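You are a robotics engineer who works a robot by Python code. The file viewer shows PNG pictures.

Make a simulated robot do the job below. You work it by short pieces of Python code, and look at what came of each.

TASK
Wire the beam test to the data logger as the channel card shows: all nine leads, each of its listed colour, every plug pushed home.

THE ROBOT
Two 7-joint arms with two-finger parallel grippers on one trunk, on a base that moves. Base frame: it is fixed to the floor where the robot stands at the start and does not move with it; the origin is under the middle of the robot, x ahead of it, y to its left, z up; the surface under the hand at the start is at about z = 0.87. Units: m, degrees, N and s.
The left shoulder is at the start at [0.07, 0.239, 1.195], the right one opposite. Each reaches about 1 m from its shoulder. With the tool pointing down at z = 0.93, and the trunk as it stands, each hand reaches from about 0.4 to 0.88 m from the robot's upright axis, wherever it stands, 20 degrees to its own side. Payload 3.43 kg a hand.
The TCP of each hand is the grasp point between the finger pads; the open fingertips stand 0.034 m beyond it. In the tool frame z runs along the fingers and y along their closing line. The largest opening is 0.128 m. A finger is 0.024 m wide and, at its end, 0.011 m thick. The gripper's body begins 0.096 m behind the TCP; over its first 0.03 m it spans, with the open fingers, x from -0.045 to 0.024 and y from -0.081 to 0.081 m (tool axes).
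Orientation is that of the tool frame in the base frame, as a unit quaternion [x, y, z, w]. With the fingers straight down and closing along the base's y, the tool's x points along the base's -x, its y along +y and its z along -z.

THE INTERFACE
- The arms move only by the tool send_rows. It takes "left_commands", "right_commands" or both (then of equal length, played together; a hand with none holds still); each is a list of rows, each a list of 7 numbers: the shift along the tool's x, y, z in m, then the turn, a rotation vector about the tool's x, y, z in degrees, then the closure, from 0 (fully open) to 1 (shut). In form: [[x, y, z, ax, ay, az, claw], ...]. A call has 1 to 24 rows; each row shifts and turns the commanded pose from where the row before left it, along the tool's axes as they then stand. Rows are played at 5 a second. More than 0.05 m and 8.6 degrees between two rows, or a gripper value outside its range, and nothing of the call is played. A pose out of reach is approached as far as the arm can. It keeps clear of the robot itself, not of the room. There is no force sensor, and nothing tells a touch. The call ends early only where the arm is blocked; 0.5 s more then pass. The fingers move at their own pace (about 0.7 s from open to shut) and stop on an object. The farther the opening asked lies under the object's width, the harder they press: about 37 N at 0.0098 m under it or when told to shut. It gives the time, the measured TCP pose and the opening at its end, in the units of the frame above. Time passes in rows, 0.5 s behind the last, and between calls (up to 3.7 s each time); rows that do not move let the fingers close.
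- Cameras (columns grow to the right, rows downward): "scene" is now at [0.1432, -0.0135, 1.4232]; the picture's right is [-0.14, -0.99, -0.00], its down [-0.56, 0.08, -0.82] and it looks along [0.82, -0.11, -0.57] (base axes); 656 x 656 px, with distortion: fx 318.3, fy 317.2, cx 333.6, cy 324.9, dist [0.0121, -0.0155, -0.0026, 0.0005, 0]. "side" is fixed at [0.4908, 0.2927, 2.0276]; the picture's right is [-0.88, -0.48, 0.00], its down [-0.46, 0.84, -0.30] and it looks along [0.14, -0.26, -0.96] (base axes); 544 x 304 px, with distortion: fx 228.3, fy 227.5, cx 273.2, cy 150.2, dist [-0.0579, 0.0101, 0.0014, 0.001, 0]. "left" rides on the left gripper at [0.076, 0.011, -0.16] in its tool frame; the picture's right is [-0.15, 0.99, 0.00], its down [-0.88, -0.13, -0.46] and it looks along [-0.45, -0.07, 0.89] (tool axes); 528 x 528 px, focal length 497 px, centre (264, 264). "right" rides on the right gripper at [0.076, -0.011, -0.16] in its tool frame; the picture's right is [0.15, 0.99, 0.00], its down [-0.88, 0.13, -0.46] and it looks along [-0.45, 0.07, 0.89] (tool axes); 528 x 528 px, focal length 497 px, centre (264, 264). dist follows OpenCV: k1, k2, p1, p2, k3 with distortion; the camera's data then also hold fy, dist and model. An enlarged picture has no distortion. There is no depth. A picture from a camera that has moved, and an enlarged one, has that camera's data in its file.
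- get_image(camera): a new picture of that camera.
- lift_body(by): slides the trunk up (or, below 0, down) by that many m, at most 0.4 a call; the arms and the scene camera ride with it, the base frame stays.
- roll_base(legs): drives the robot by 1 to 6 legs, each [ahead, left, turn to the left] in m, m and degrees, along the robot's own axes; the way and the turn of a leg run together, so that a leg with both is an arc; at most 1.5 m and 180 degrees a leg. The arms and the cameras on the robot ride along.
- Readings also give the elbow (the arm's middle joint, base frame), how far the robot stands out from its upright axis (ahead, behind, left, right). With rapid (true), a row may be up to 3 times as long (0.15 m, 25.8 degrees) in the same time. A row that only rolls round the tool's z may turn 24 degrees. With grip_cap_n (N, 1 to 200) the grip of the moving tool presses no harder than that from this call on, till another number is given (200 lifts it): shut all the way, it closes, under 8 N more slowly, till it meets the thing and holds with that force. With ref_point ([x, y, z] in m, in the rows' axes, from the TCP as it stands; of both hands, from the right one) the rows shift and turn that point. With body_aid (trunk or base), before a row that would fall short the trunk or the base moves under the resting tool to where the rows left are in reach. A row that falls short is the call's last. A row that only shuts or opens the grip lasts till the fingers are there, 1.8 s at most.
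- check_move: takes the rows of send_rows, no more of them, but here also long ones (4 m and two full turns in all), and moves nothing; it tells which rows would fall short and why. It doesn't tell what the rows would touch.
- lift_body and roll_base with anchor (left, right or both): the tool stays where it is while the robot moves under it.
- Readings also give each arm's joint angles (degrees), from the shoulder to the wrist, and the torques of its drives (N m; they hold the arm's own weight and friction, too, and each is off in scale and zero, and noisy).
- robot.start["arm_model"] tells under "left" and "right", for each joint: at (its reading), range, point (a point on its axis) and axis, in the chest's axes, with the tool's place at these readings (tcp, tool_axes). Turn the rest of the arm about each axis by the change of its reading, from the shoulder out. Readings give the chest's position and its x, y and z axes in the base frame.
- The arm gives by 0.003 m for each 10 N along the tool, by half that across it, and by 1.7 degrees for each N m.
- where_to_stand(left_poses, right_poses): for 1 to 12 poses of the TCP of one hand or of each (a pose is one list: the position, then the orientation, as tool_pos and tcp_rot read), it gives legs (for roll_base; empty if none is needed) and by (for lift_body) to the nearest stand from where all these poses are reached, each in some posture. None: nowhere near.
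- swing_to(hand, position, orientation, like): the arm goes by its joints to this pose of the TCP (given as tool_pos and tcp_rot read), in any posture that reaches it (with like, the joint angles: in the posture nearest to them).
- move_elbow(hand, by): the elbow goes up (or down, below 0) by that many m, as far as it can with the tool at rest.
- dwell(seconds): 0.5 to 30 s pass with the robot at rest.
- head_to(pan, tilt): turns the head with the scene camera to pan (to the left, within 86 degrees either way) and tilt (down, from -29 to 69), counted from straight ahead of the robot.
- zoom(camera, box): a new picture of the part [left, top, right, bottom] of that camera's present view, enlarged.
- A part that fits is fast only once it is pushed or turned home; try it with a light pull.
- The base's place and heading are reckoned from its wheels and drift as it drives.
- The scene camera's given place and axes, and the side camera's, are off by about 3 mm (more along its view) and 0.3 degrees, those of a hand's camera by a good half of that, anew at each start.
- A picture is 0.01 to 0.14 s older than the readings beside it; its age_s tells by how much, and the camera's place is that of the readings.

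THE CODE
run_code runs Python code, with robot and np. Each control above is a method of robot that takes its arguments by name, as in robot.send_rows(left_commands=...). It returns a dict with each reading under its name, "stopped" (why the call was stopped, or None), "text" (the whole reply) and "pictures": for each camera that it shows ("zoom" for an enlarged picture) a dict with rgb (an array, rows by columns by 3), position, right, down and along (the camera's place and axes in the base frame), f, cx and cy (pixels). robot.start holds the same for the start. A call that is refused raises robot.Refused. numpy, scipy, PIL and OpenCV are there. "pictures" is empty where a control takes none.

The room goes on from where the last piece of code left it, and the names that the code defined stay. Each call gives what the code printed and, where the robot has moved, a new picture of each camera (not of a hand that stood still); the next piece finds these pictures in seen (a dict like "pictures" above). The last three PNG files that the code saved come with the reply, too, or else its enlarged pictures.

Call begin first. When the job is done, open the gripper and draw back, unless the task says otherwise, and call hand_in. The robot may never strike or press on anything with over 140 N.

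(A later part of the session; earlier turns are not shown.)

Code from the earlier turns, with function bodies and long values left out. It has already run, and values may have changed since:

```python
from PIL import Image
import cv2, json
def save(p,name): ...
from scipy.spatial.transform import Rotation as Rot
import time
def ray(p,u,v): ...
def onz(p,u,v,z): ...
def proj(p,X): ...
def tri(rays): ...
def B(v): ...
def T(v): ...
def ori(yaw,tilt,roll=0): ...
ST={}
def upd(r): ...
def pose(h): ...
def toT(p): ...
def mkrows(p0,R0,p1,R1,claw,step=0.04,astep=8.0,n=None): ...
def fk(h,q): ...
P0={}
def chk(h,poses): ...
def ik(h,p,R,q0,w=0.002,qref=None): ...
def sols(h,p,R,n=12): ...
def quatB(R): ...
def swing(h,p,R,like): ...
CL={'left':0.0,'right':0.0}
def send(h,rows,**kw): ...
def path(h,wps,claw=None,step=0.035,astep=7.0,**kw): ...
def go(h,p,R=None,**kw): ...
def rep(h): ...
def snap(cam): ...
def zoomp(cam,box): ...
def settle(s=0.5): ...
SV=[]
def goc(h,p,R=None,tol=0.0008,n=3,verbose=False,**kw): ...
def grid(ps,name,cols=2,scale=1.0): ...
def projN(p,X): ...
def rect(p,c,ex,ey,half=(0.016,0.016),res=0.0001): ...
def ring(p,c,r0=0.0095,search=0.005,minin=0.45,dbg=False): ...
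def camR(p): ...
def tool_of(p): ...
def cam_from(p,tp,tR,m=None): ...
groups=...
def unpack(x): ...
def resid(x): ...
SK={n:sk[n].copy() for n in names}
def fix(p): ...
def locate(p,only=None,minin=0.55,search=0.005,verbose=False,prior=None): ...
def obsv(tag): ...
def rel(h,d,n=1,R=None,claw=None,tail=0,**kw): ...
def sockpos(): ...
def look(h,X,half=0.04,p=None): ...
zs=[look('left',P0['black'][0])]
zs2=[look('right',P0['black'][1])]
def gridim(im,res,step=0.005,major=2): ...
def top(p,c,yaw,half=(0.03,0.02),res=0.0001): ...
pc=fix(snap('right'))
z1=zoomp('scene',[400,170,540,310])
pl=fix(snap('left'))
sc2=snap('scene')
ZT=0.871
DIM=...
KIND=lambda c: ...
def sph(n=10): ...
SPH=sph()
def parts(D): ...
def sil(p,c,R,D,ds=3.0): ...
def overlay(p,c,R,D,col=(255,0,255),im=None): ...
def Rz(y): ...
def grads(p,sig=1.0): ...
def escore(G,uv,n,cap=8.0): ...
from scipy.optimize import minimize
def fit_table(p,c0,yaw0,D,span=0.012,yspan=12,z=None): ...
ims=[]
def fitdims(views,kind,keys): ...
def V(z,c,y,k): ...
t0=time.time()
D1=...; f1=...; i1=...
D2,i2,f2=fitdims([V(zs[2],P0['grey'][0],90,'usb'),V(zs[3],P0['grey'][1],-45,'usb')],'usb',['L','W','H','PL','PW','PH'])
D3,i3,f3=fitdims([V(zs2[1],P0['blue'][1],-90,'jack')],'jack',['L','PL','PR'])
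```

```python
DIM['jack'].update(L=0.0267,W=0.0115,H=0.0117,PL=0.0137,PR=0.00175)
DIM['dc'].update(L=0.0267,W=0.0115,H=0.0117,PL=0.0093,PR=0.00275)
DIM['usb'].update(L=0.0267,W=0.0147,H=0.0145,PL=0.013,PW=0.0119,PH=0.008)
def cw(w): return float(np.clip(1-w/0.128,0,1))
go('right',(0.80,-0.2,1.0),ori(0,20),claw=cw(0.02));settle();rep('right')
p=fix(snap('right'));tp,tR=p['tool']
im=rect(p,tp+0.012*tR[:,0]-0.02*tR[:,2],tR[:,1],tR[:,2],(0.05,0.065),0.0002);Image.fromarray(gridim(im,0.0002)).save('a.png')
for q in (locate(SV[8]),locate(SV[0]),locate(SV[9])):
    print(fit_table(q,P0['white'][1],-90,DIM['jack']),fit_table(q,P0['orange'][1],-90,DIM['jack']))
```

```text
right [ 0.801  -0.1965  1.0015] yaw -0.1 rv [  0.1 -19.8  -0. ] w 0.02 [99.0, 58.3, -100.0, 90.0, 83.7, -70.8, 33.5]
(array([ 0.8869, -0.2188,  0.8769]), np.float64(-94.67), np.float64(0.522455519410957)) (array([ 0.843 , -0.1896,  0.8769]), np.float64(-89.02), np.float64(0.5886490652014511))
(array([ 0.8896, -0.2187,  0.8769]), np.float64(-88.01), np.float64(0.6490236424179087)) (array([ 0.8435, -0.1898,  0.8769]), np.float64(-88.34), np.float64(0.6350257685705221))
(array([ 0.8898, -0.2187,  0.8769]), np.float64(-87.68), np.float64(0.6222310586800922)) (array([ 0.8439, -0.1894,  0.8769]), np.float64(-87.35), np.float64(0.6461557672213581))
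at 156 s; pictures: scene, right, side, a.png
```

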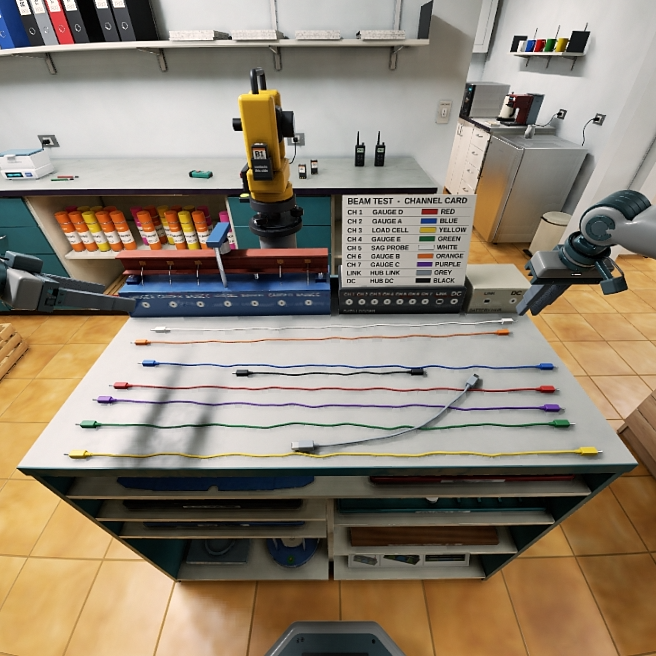

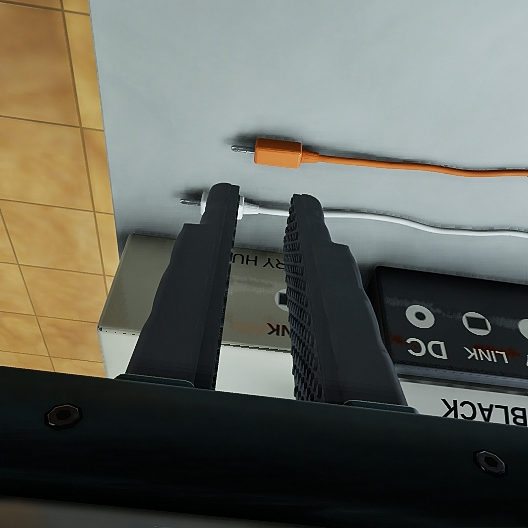

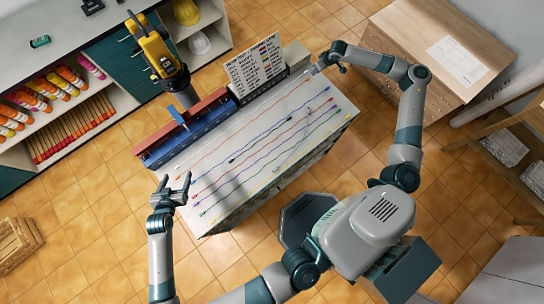

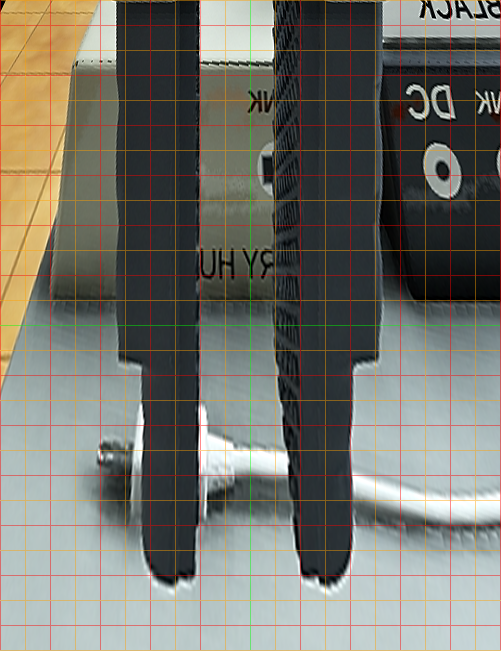

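```python
TILT=20
def avec(yaw): return np.array([np.cos(np.radians(yaw)),np.sin(np.radians(yaw)),0])
def grasp_pose(c,yaw,up=0.0,back=0.002,clear=0.0015,tilt=None):
    R=ori(yaw,TILT if tilt is None else tilt);F=np.array(c,float)-back*avec(yaw);F[2]=ZT+clear+0.0037+up
    return F-0.034*R[:,2],R
CUR={}
def hover(h,col,c,yaw,via=None,w=None,up=0.022):
    D=DIM[KIND(col)];w=D['W']+0.011 if w is None else w
    p,R=grasp_pose(c,yaw,up)
    wps=list(via or [])+[(p+[0,0,0.04],R),(p,R)]
    r=path(h,wps,claw=cw(w));settle();rep(h)
    CUR[h]=dict(col=col,D=D,c=np.array(c,float),yaw=yaw,w=w)
    return refit(h)
def refit(h,span=0.008,yspan=9):
    C=CUR[h];z=fix(look(h,C['c'],0.035));c,y,s=fit_table(z,C['c'],C['yaw'],C['D'],span=span,yspan=yspan)
    C.update(c=c,yaw=y,pic=z);print('plug',c,'yaw %.1f score %.2f'%(y,s))
    return overlay(z,c,Rz(y),C['D'])
im=hover('right','white',(0.8897,-0.2187,0.877),-88,via=[((0.80,-0.2,1.0),ori(-88,20))])
Image.fromarray(im).save('a.png')
```

```text
right [ 0.8917 -0.2097  0.9287] yaw -87.8 rv [ -0.  -19.9   0. ] w 0.0231 [91.3, 29.2, -104.5, 43.8, 81.2, -85.5, 104.0]
plug [ 0.8913 -0.2176  0.8769] yaw -88.3 score 0.58
at 162 s; pictures: scene, right, side, a.png
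```

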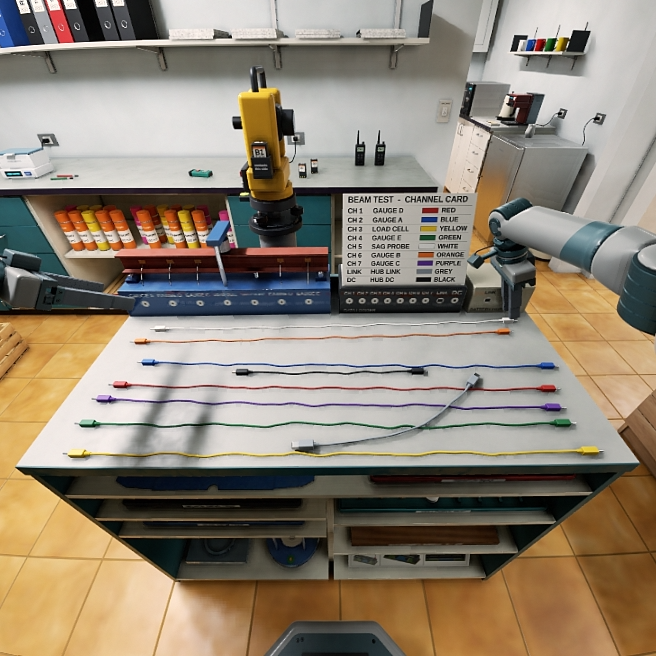

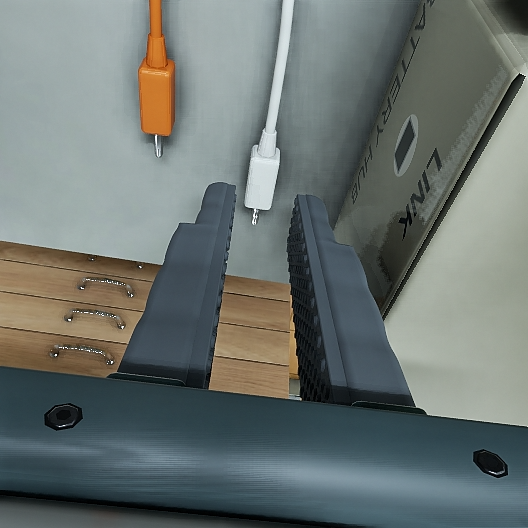

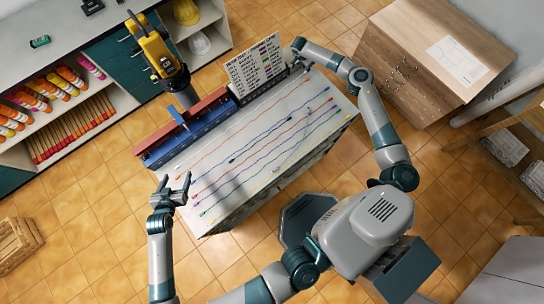

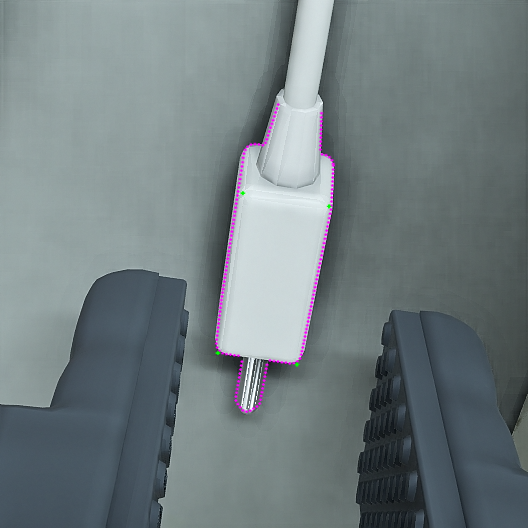

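```python
def move_from(h,cur,p1,R1,claw=None,step=0.01,tail=0,n=None,**kw):
    c=CL[h] if claw is None else claw
    return send(h,mkrows(cur[0],cur[1],np.array(p1,float),R1,c,step,5.0,n)+[[0,0,0,0,0,0,float(c)]]*tail,**kw)
def grab(h,clear=0.0015,back=0.002):
    C=CUR[h];p,R=grasp_pose(C['c'],C['yaw'],clear=clear,back=back)
    r=move_from(h,C['pic']['tool'],p,R,step=0.006,tail=1);rep(h);z1=pose(h)
    pre=fix(look(h,C['c'],0.03));c,y,s=fit_table(pre,C['c'],C['yaw'],C['D'],span=0.003,yspan=3)
    tp,tR=pre['tool'];print('before closing: plug in tool',(tR.T@(c-tp)*1000).round(1),'score %.2f'%s)
    send(h,[[0,0,0,0,0,0,1.0]],grip_cap_n=200);settle();rep(h)
    z=fix(look(h,C['c'],0.03));c,y,s=fit_table(z,c,y,C['D'],span=0.003,yspan=3);tp,tR=z['tool']
    C['hand']=(tR.T@(c-tp),tR.T@Rz(y));C['gpic']=z;C['gw']=ST[h+'_gripper_width']
    print('closed: plug in tool',(C['hand'][0]*1000).round(1),'yaw %.1f score %.2f'%(y,s))
    return [pre['rgb'],overlay(z,c,Rz(y),C['D'])]
ims=grab('right');grid(ims,'a.png')
```

```text
right [ 0.8866 -0.2047  0.9071] yaw -88.5 rv [  0.1 -20.1  -0. ] w 0.0231 [89.4, 29.2, -104.2, 44.7, 80.5, -84.4, 105.9]
before closing: plug in tool [-2.7  1.8 32.4] score 0.59
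right [ 0.8874 -0.2042  0.9057] yaw -88.5 rv [ -0.3 -20.1   0.1] w 0.0108 [89.5, 29.6, -104.2, 45.6, 80.2, -84.2, 106.7]
closed: plug in tool [-2.9 -0.3 31.8] yaw -88.7 score 0.46
at 164 s; pictures: scene, right, side, a.png
```

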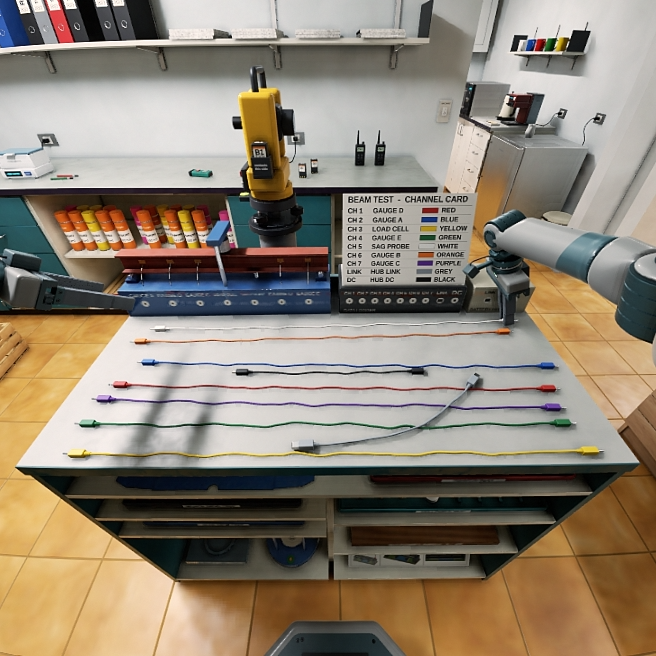

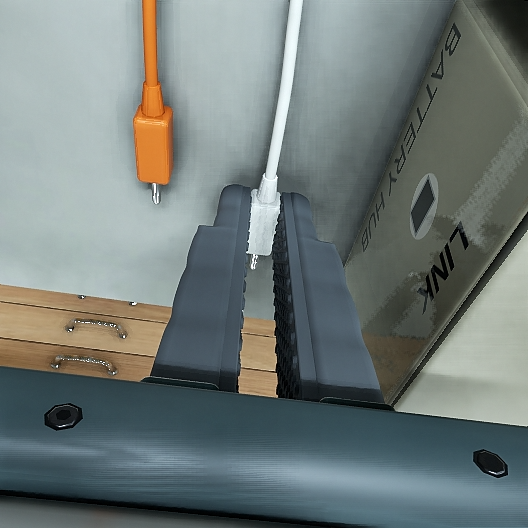

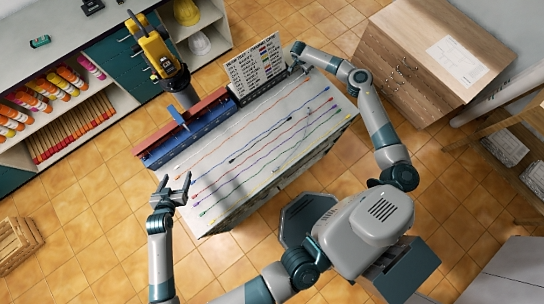

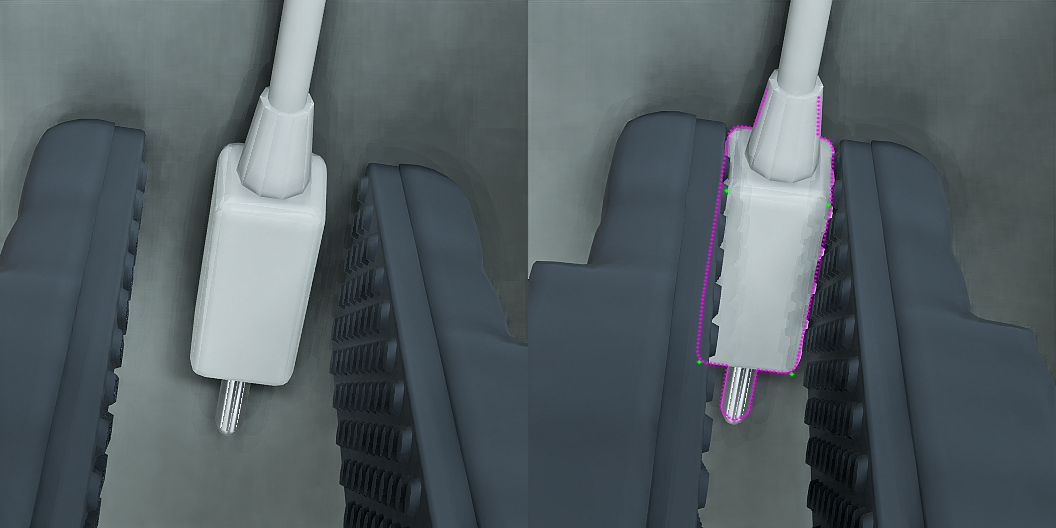

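```python
FY={n:{'beam':1.4,'log':0.24,'hub':0.3}[g] for g,ns in groups.items() for n in ns}
def sock_pose(h,n,gap):
    C=CUR[h];D=C['D'];ch,Rh=C['hand'];a=avec(FY[n])
    Rt=Rz(FY[n])@Rh.T if KIND(C['col'])!='x' else None
    # keep the tool's roll level; take over only the plug's yaw and pitch
    ax=Rh[:,0];R0=ori(FY[n],TILT);v=R0@ax;Rt=Rot.align_vectors([a],[v])[0].as_matrix()@R0
    c=SK[n]-a*(gap+D['PL']+D['L']/2)
    return c-Rt@ch,Rt
h='right';p0,R0=pose(h);ps_,Rs_=sock_pose(h,'CH5',0.02)
r=path(h,[(p0+[-0.005,0.005,0.05],R0),((0.83,-0.14,0.98),ori(-60,20)),((0.83,-0.02,0.97),ori(-15,20)),(ps_+[-0.02,0,0.01],Rs_),(ps_,Rs_)],step=0.02,astep=5);settle();rep(h);print(ps_)
```

```text
right [0.8651 0.0673 0.9455] yaw 0.6 rv [  0.2 -19.9  -0. ] w 0.0108 [94.2, 29.4, -101.4, 82.4, 78.0, -69.5, 56.2]
[0.8656 0.0666 0.945 ]
at 171 s; pictures: scene, right, side
```

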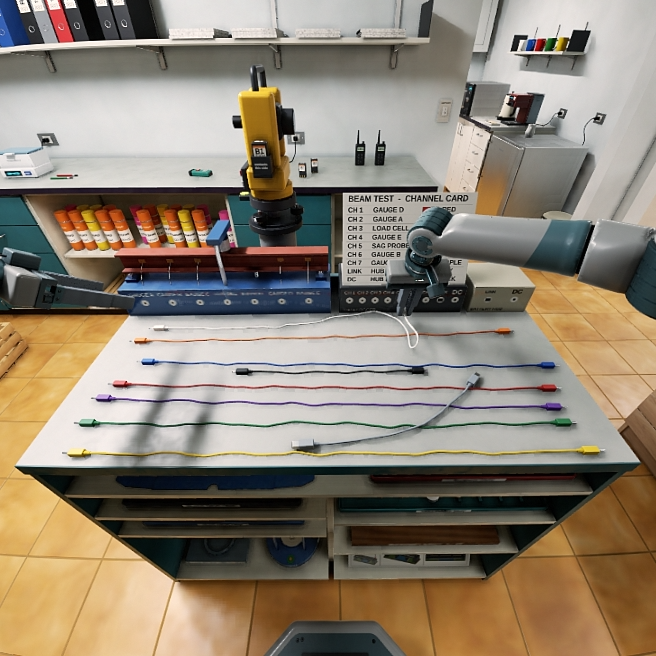

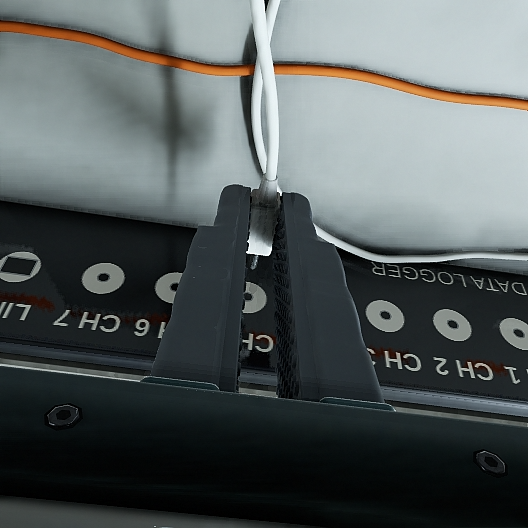

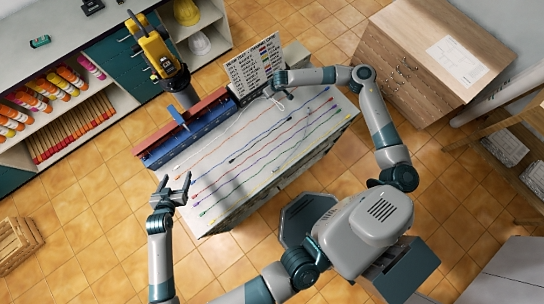

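```python
r=path('left',[((0.72,0.45,1.03),ori(-55,50)),((0.80,0.29,0.97),ori(-65,55))],claw=0.2);settle();rep('left')
def tipof(h,tool):
    C=CUR[h];ch,Rh=C['hand'];D=C['D'];tp,tR=tool
    return tp+tR@(ch+Rh[:,0]*(D['L']/2+D['PL']))
def plug_w(h,tool):
    ch,Rh=CUR[h]['hand'];return tool[0]+tool[1]@ch,tool[1]@Rh
pr=locate(snap('right'),verbose=True);tip=tipof('right',pr['tool']);print('tip-socket',(tip-SK['CH5'])*1000)
zr=cam_from(look('right',tip-[0.012,0,0],0.03,p=pr),*pr['tool'])
pl=locate(snap('left'),verbose=True);zl=cam_from(look('left',tip,0.03,p=pl),*pl['tool'])
c,R=plug_w('right',pr['tool'])
grid([overlay(zr,c,R,CUR['right']['D']),overlay(zl,c,R,CUR['right']['D'])],'a.png')
```

```text
left [0.7974 0.2857 0.9667] yaw -65.0 rv [  0. -55.  -0.] w 0.1021 [92.5, 37.7, -109.1, 97.5, 104.5, -17.8, -17.6]
[('CH2', np.float64(1.0)), ('CH3', np.float64(1.0)), ('CH5', np.float64(0.57)), ('CH7', np.float64(1.0)), ('LINK', np.float64(0.86))] dx [-0.7  0.1  0.5] [-0.17 -0.    0.  ] cost 2.7
tip-socket [-21.4078  -0.3794   0.002 ]
[('CH2', np.float64(1.0)), ('CH3', np.float64(0.97)), ('CH4', np.float64(0.92)), ('CH5', np.float64(0.96)), ('CH6', np.float64(0.81)), ('CH7', np.float64(0.86)), ('HDC', np.float64(0.56))] dx [-0.9  0.   0.3] [0.18 0.   0.22] cost 9.7
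at 176 s; pictures: scene, left, side, a.png
```

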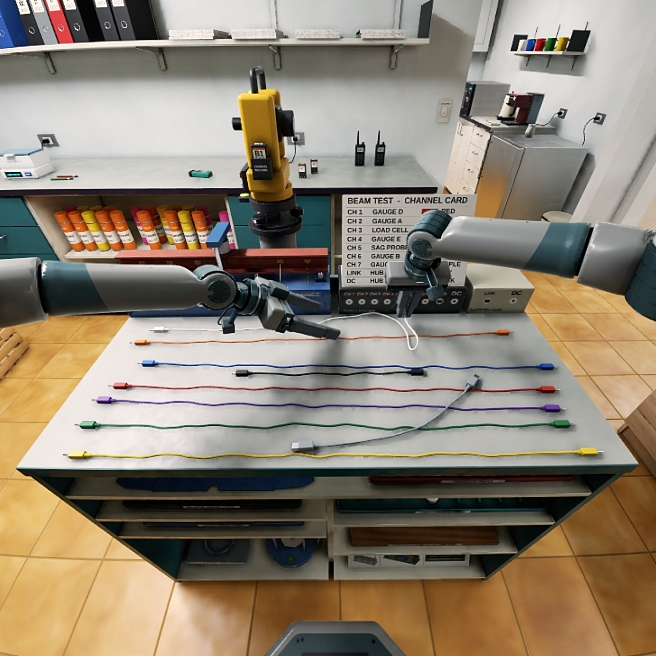

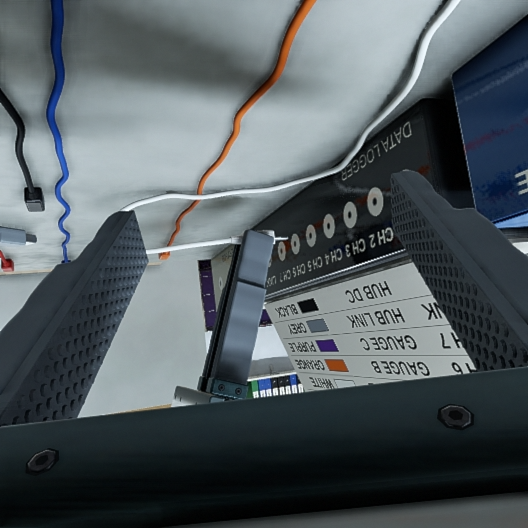

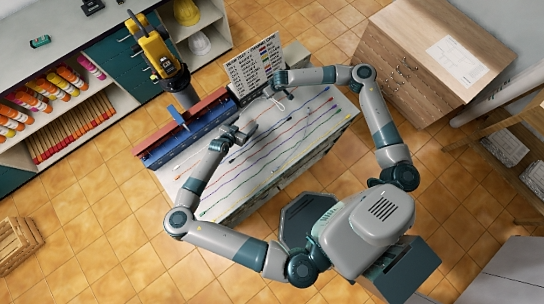

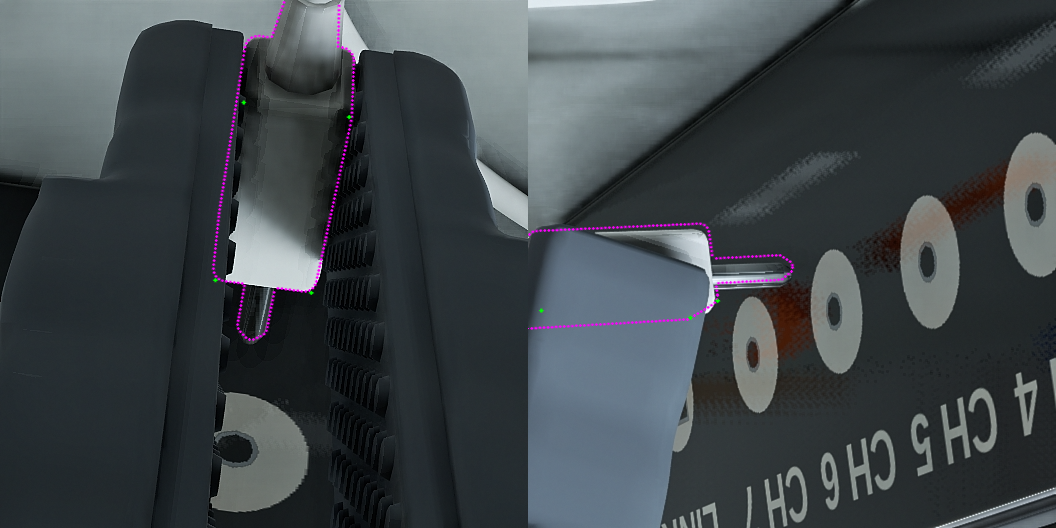

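```python
def err(h,n,verbose=False):
    p=snap(h);p=locate(p,minin=0.6,verbose=verbose);e=Rz(FY[n]).T@(tipof(h,p['tool'])-SK[n]);CUR[h]['last']=p
    return e,p
def servo(h,n,gap,tol=0.0006,maxit=8):
    for i in range(maxit):
        e,p=err(h,n);print('  e',(e*1000).round(1),[o[0] for o in p['obs']])
        if not p['obs']: print('no rings');return False
        d=np.array([-gap,0,0])-e
        if np.hypot(d[1],d[2])<tol and abs(d[0])<0.0015: return True
        if abs(d[0])<0.0007: d[0]=0
        if i>0: d[1:]*=0.85
        tp,tR=p['tool'];Rt=sock_pose(h,n,gap)[1]
        ang=np.degrees(Rot.from_matrix(tR.T@Rt).magnitude())
        if ang>0.8:
            ch,Rh=CUR[h]['hand'];tl=tR.T@(tipof(h,p['tool'])-tp)
            move_from(h,(tp,tR),tp+tR@tl+Rz(FY[n])@d-Rt@tl,Rt,step=0.005,tail=1)
        else: rel(h,Rz(FY[n])@d,max(1,int(np.linalg.norm(d)/0.004)+1),R=tR,tail=1)
    return False
def views(h,other=None):
    pr=CUR[h]['last'];tip=tipof(h,pr['tool']);c,R=plug_w(h,pr['tool'])
    zr=cam_from(look(h,c,0.035,p=pr),*pr['tool']);out=[overlay(zr,c,R,CUR[h]['D'])]
    if other:
        pl=locate(snap(other));zl=cam_from(look(other,c,0.03,p=pl),*pl['tool']);out.append(overlay(zl,c,R,CUR[h]['D']))
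    return out
ch,Rh=CUR['right']['hand'];CUR['right']['hand']=(ch+ori(0,20).T@np.array([0,0,0.0005]),Rh)
print(servo('right','CH5',0.008,tol=0.001));print(servo('right','CH5',0.0025))
grid(views('right','left'),'a.png')
```

```text
e [-21.4  -0.4   0.5] ['CH2', 'CH3', 'CH7', 'LINK']
  e [-7.2  0.4 -0.6] ['CH2', 'CH3', 'CH6', 'CH7']
True
  e [-7.2  0.4 -0.6] ['CH2', 'CH3', 'CH6', 'CH7']
  e [-2.5  0.8  0.3] ['CH2', 'CH3', 'CH6', 'CH7']
  e [-2.4  0.1  0.1] ['CH2', 'CH3', 'CH6', 'CH7']
True
at 179 s; pictures: scene, right, side, a.png
```

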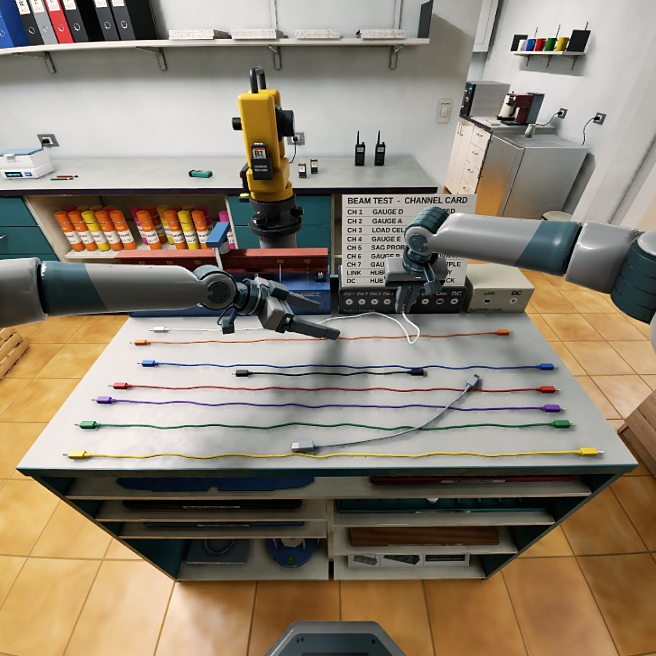

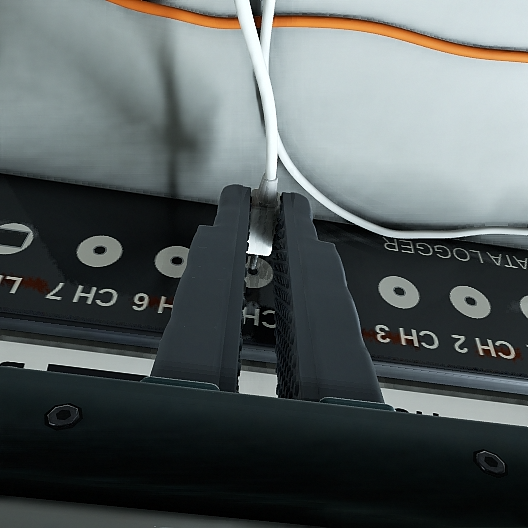

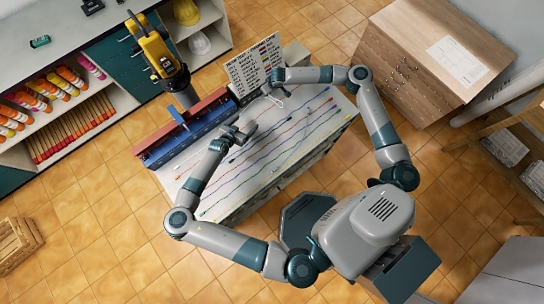

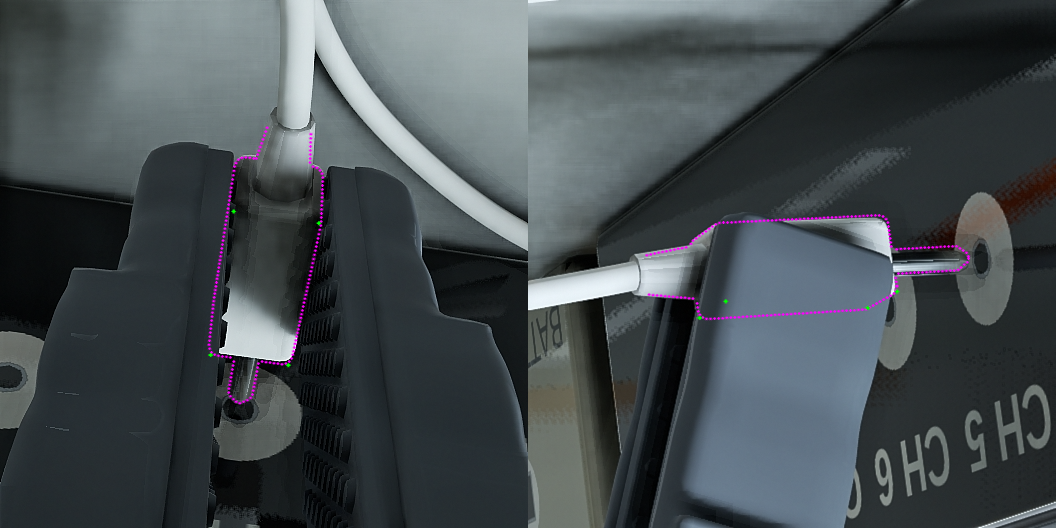

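```python
def push(h,n,d,step=0.0015,lat=(0,0)):
    p=CUR[h]['last'];r=rel(h,Rz(FY[n])@np.array([d,lat[0],lat[1]]),max(1,int(np.ceil(abs(d)/step))),R=p['tool'][1],tail=1)
    e,p=err(h,n);tR=p['tool'][1];a=np.degrees(Rot.from_matrix(ori(FY[n],TILT).T@tR).as_rotvec())
    print('  push %.1f -> e'%(d*1000),(e*1000).round(1),'ang',a.round(1),'tq',ST[h+'_joint torques'],[o[0] for o in p['obs']],r['stopped']);return e
print(ST['right_joint torques'])
e=push('right','CH5',0.007)
ims=views('right','left')
if e[0]>0.003:
    e=push('right','CH5',0.0137-e[0]);ims+=views('right','left')
grid(ims,'a.png')
```

```text
[27.96, -0.01, 9.72, -1.13, -0.27, 0.39, -0.04]
  push 7.0 -> e [ 3.8  0.3 -0.2] ang [-0.1  0.4 -0.5] tq [29.34, 1.12, 9.71, -2.83, -1.11, 0.34, 0.04] ['CH2', 'CH3', 'CH6', 'CH7'] None
  push 9.9 -> e [ 9.6  0.4 -0.2] ang [-0.1  1.1 -0.5] tq [32.23, 1.17, 10.97, -4.77, -2.43, 1.73, 0.0] ['CH2', 'CH3', 'CH6', 'CH7'] None
at 182 s; pictures: scene, right, side, a.png
```

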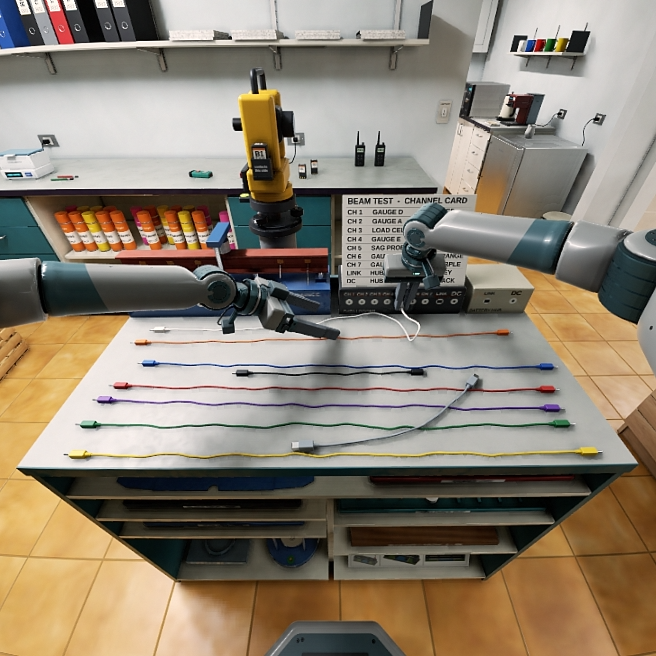

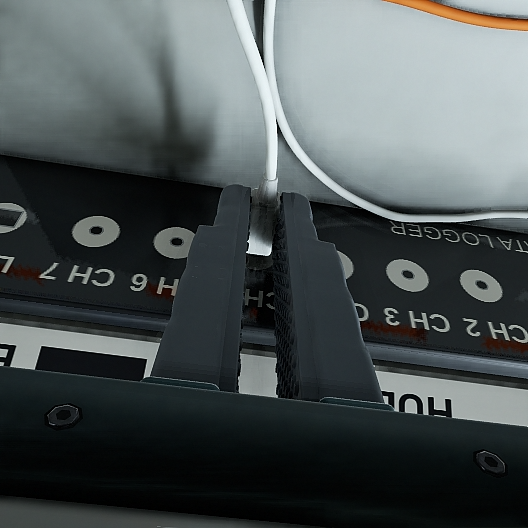

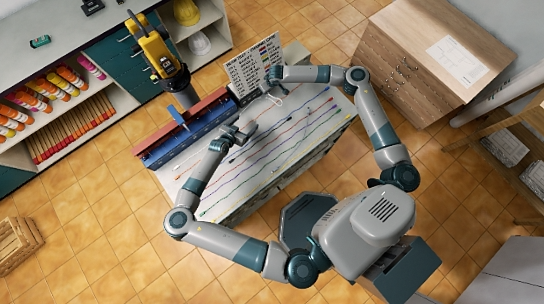

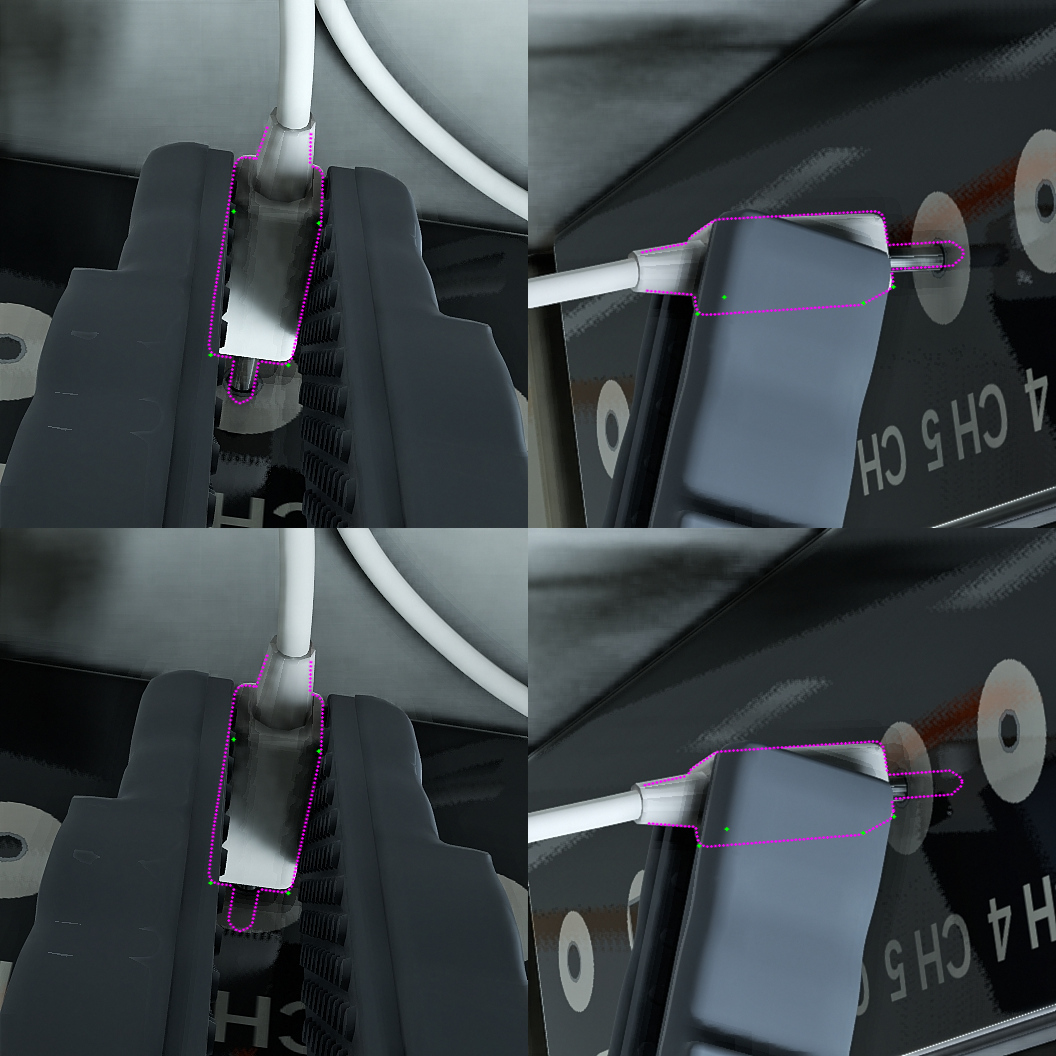

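```python
def jac(h):
    q=np.array(ST[h+'_joint angles'],float);p,R,_=fk(h,q);F=p+0.034*R[:,2];J=[]
    for i in range(7):
        q2=q.copy();q2[i]+=0.1;p2,R2,_=fk(h,q2);J.append((p2+0.034*R2[:,2]-F)/np.radians(0.1))
    return np.array(J)
def force(h,t0):
    J=jac(h);dt=np.array(ST[h+'_joint torques'])-t0;w=np.array([1,1,1.3,1.5,4,4,4.])
    return np.linalg.lstsq(J*w[:,None],dt*w,rcond=None)[0]
T0=np.array([27.96, -0.01, 9.72, -1.13, -0.27, 0.39, -0.04]);print(force('right',T0))
e=push('right','CH5',0.004);print(force('right',T0))
grid(views('right','left'),'a.png')
```

```text
[ 9.9395 -1.6032  1.7164]
  push 4.0 -> e [14.   0.4 -0.2] ang [-0.   1.  -0.5] tq [32.08, 1.38, 10.56, -5.39, -2.74, 2.03, 0.01] ['CH2', 'CH3', 'CH6', 'CH7'] None
[12.1519 -1.7585  0.4932]
at 183 s; pictures: scene, right, side, a.png
```

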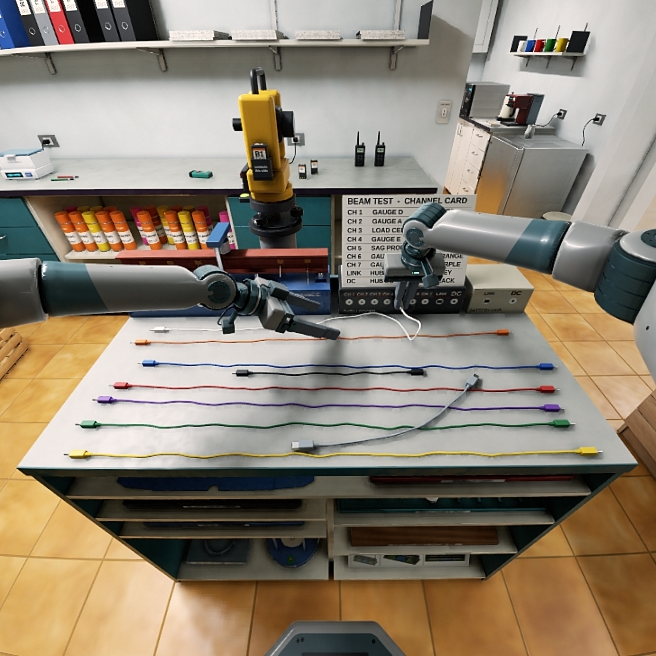

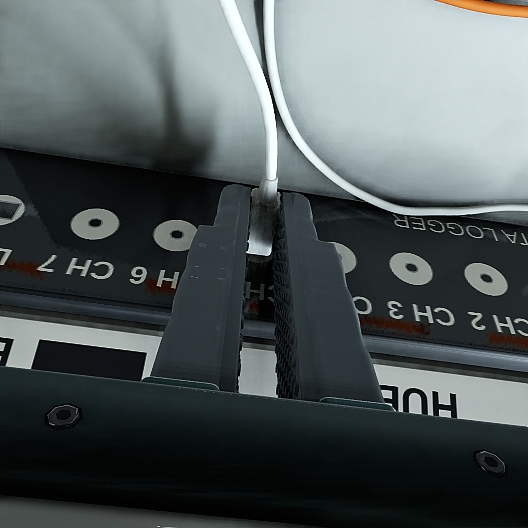

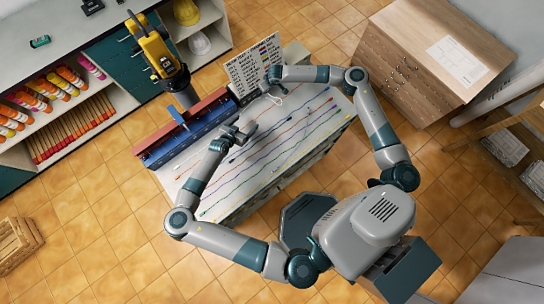

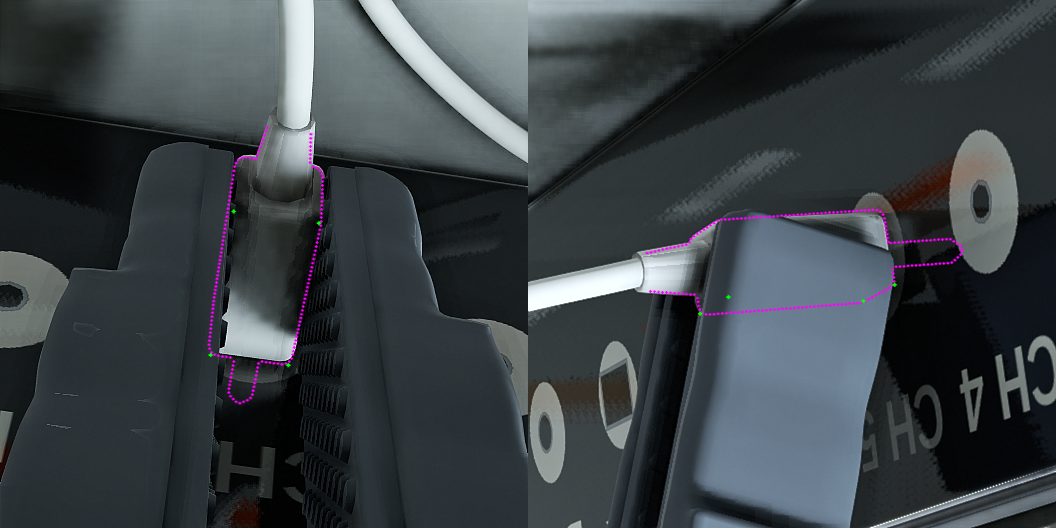

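```python
e=push('right','CH5',0.002);print(force('right',T0))
e=push('right','CH5',-0.005);print(force('right',T0))
e=push('right','CH5',-0.002);print(force('right',T0))
```

```text
push 2.0 -> e [14.   0.4 -0.2] ang [-0.   1.1 -0.5] tq [33.04, 2.25, 10.99, -5.78, -3.14, 2.69, -0.05] ['CH2', 'CH3', 'CH6', 'CH7'] None
[14.9799 -1.4491  0.649 ]
  push -5.0 -> e [14.   0.4 -0.2] ang [-0.1  0.6 -0.5] tq [30.59, 1.87, 9.2, -2.81, -1.44, 0.73, 0.05] ['CH2', 'CH3', 'CH6', 'CH7'] None
[ 4.1632 -2.1926  1.0489]
  push -2.0 -> e [14.   0.4 -0.1] ang [-0.1  0.2 -0.6] tq [30.39, 1.8, 9.2, -1.42, -0.61, -0.25, 0.05] ['CH2', 'CH3', 'CH6', 'CH7'] None
[-1.8306 -2.7245  3.1766]
at 185 s; pictures: scene, side
```

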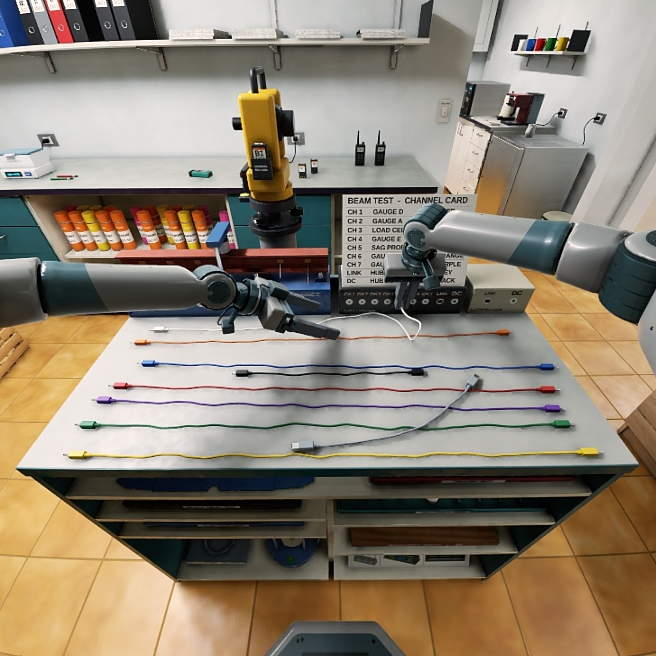

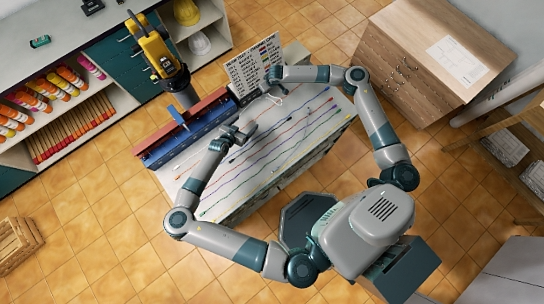

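```python
def release(h,n,extra=0.008,up=0.05):
    C=CUR[h];w=C['D']['W']+extra
    send(h,[[0,0,0,0,0,0,cw(w)]]);
    R=ori(FY[n],TILT)
    rel(h,-R[:,2]*0.02,4,R=R);rel(h,np.array([-0.012,0,up-0.02]),2,R=R);settle()
def seated(h,n,col,half=0.035):
    D=DIM[KIND(col)];p=locate(snap(h),minin=0.6);c=SK[n]-avec(FY[n])*(D['L']/2-0.0003)
    z=cam_from(look(h,c,half,p=p),*p['tool']);return overlay(z,c,Rz(FY[n]),D)
e=push('right','CH5',0.0015)
release('right','CH5');rep('right')
grid([seated('right','CH5','white'),seated('left','CH5','white')],'a.png')
```

```text
push 1.5 -> e [14.   0.4 -0.1] ang [-0.1  0.5 -0.5] tq [31.35, 2.09, 9.36, -2.54, -1.28, 0.32, 0.08] ['CH2', 'CH3', 'CH6', 'CH7'] None
right [0.8825 0.0662 0.9942] yaw 0.8 rv [  0.1 -20.1  -0. ] w 0.0196 [96.1, 28.1, -98.8, 78.2, 80.6, -72.4, 51.9]
at 189 s; pictures: scene, right, side, a.png
```

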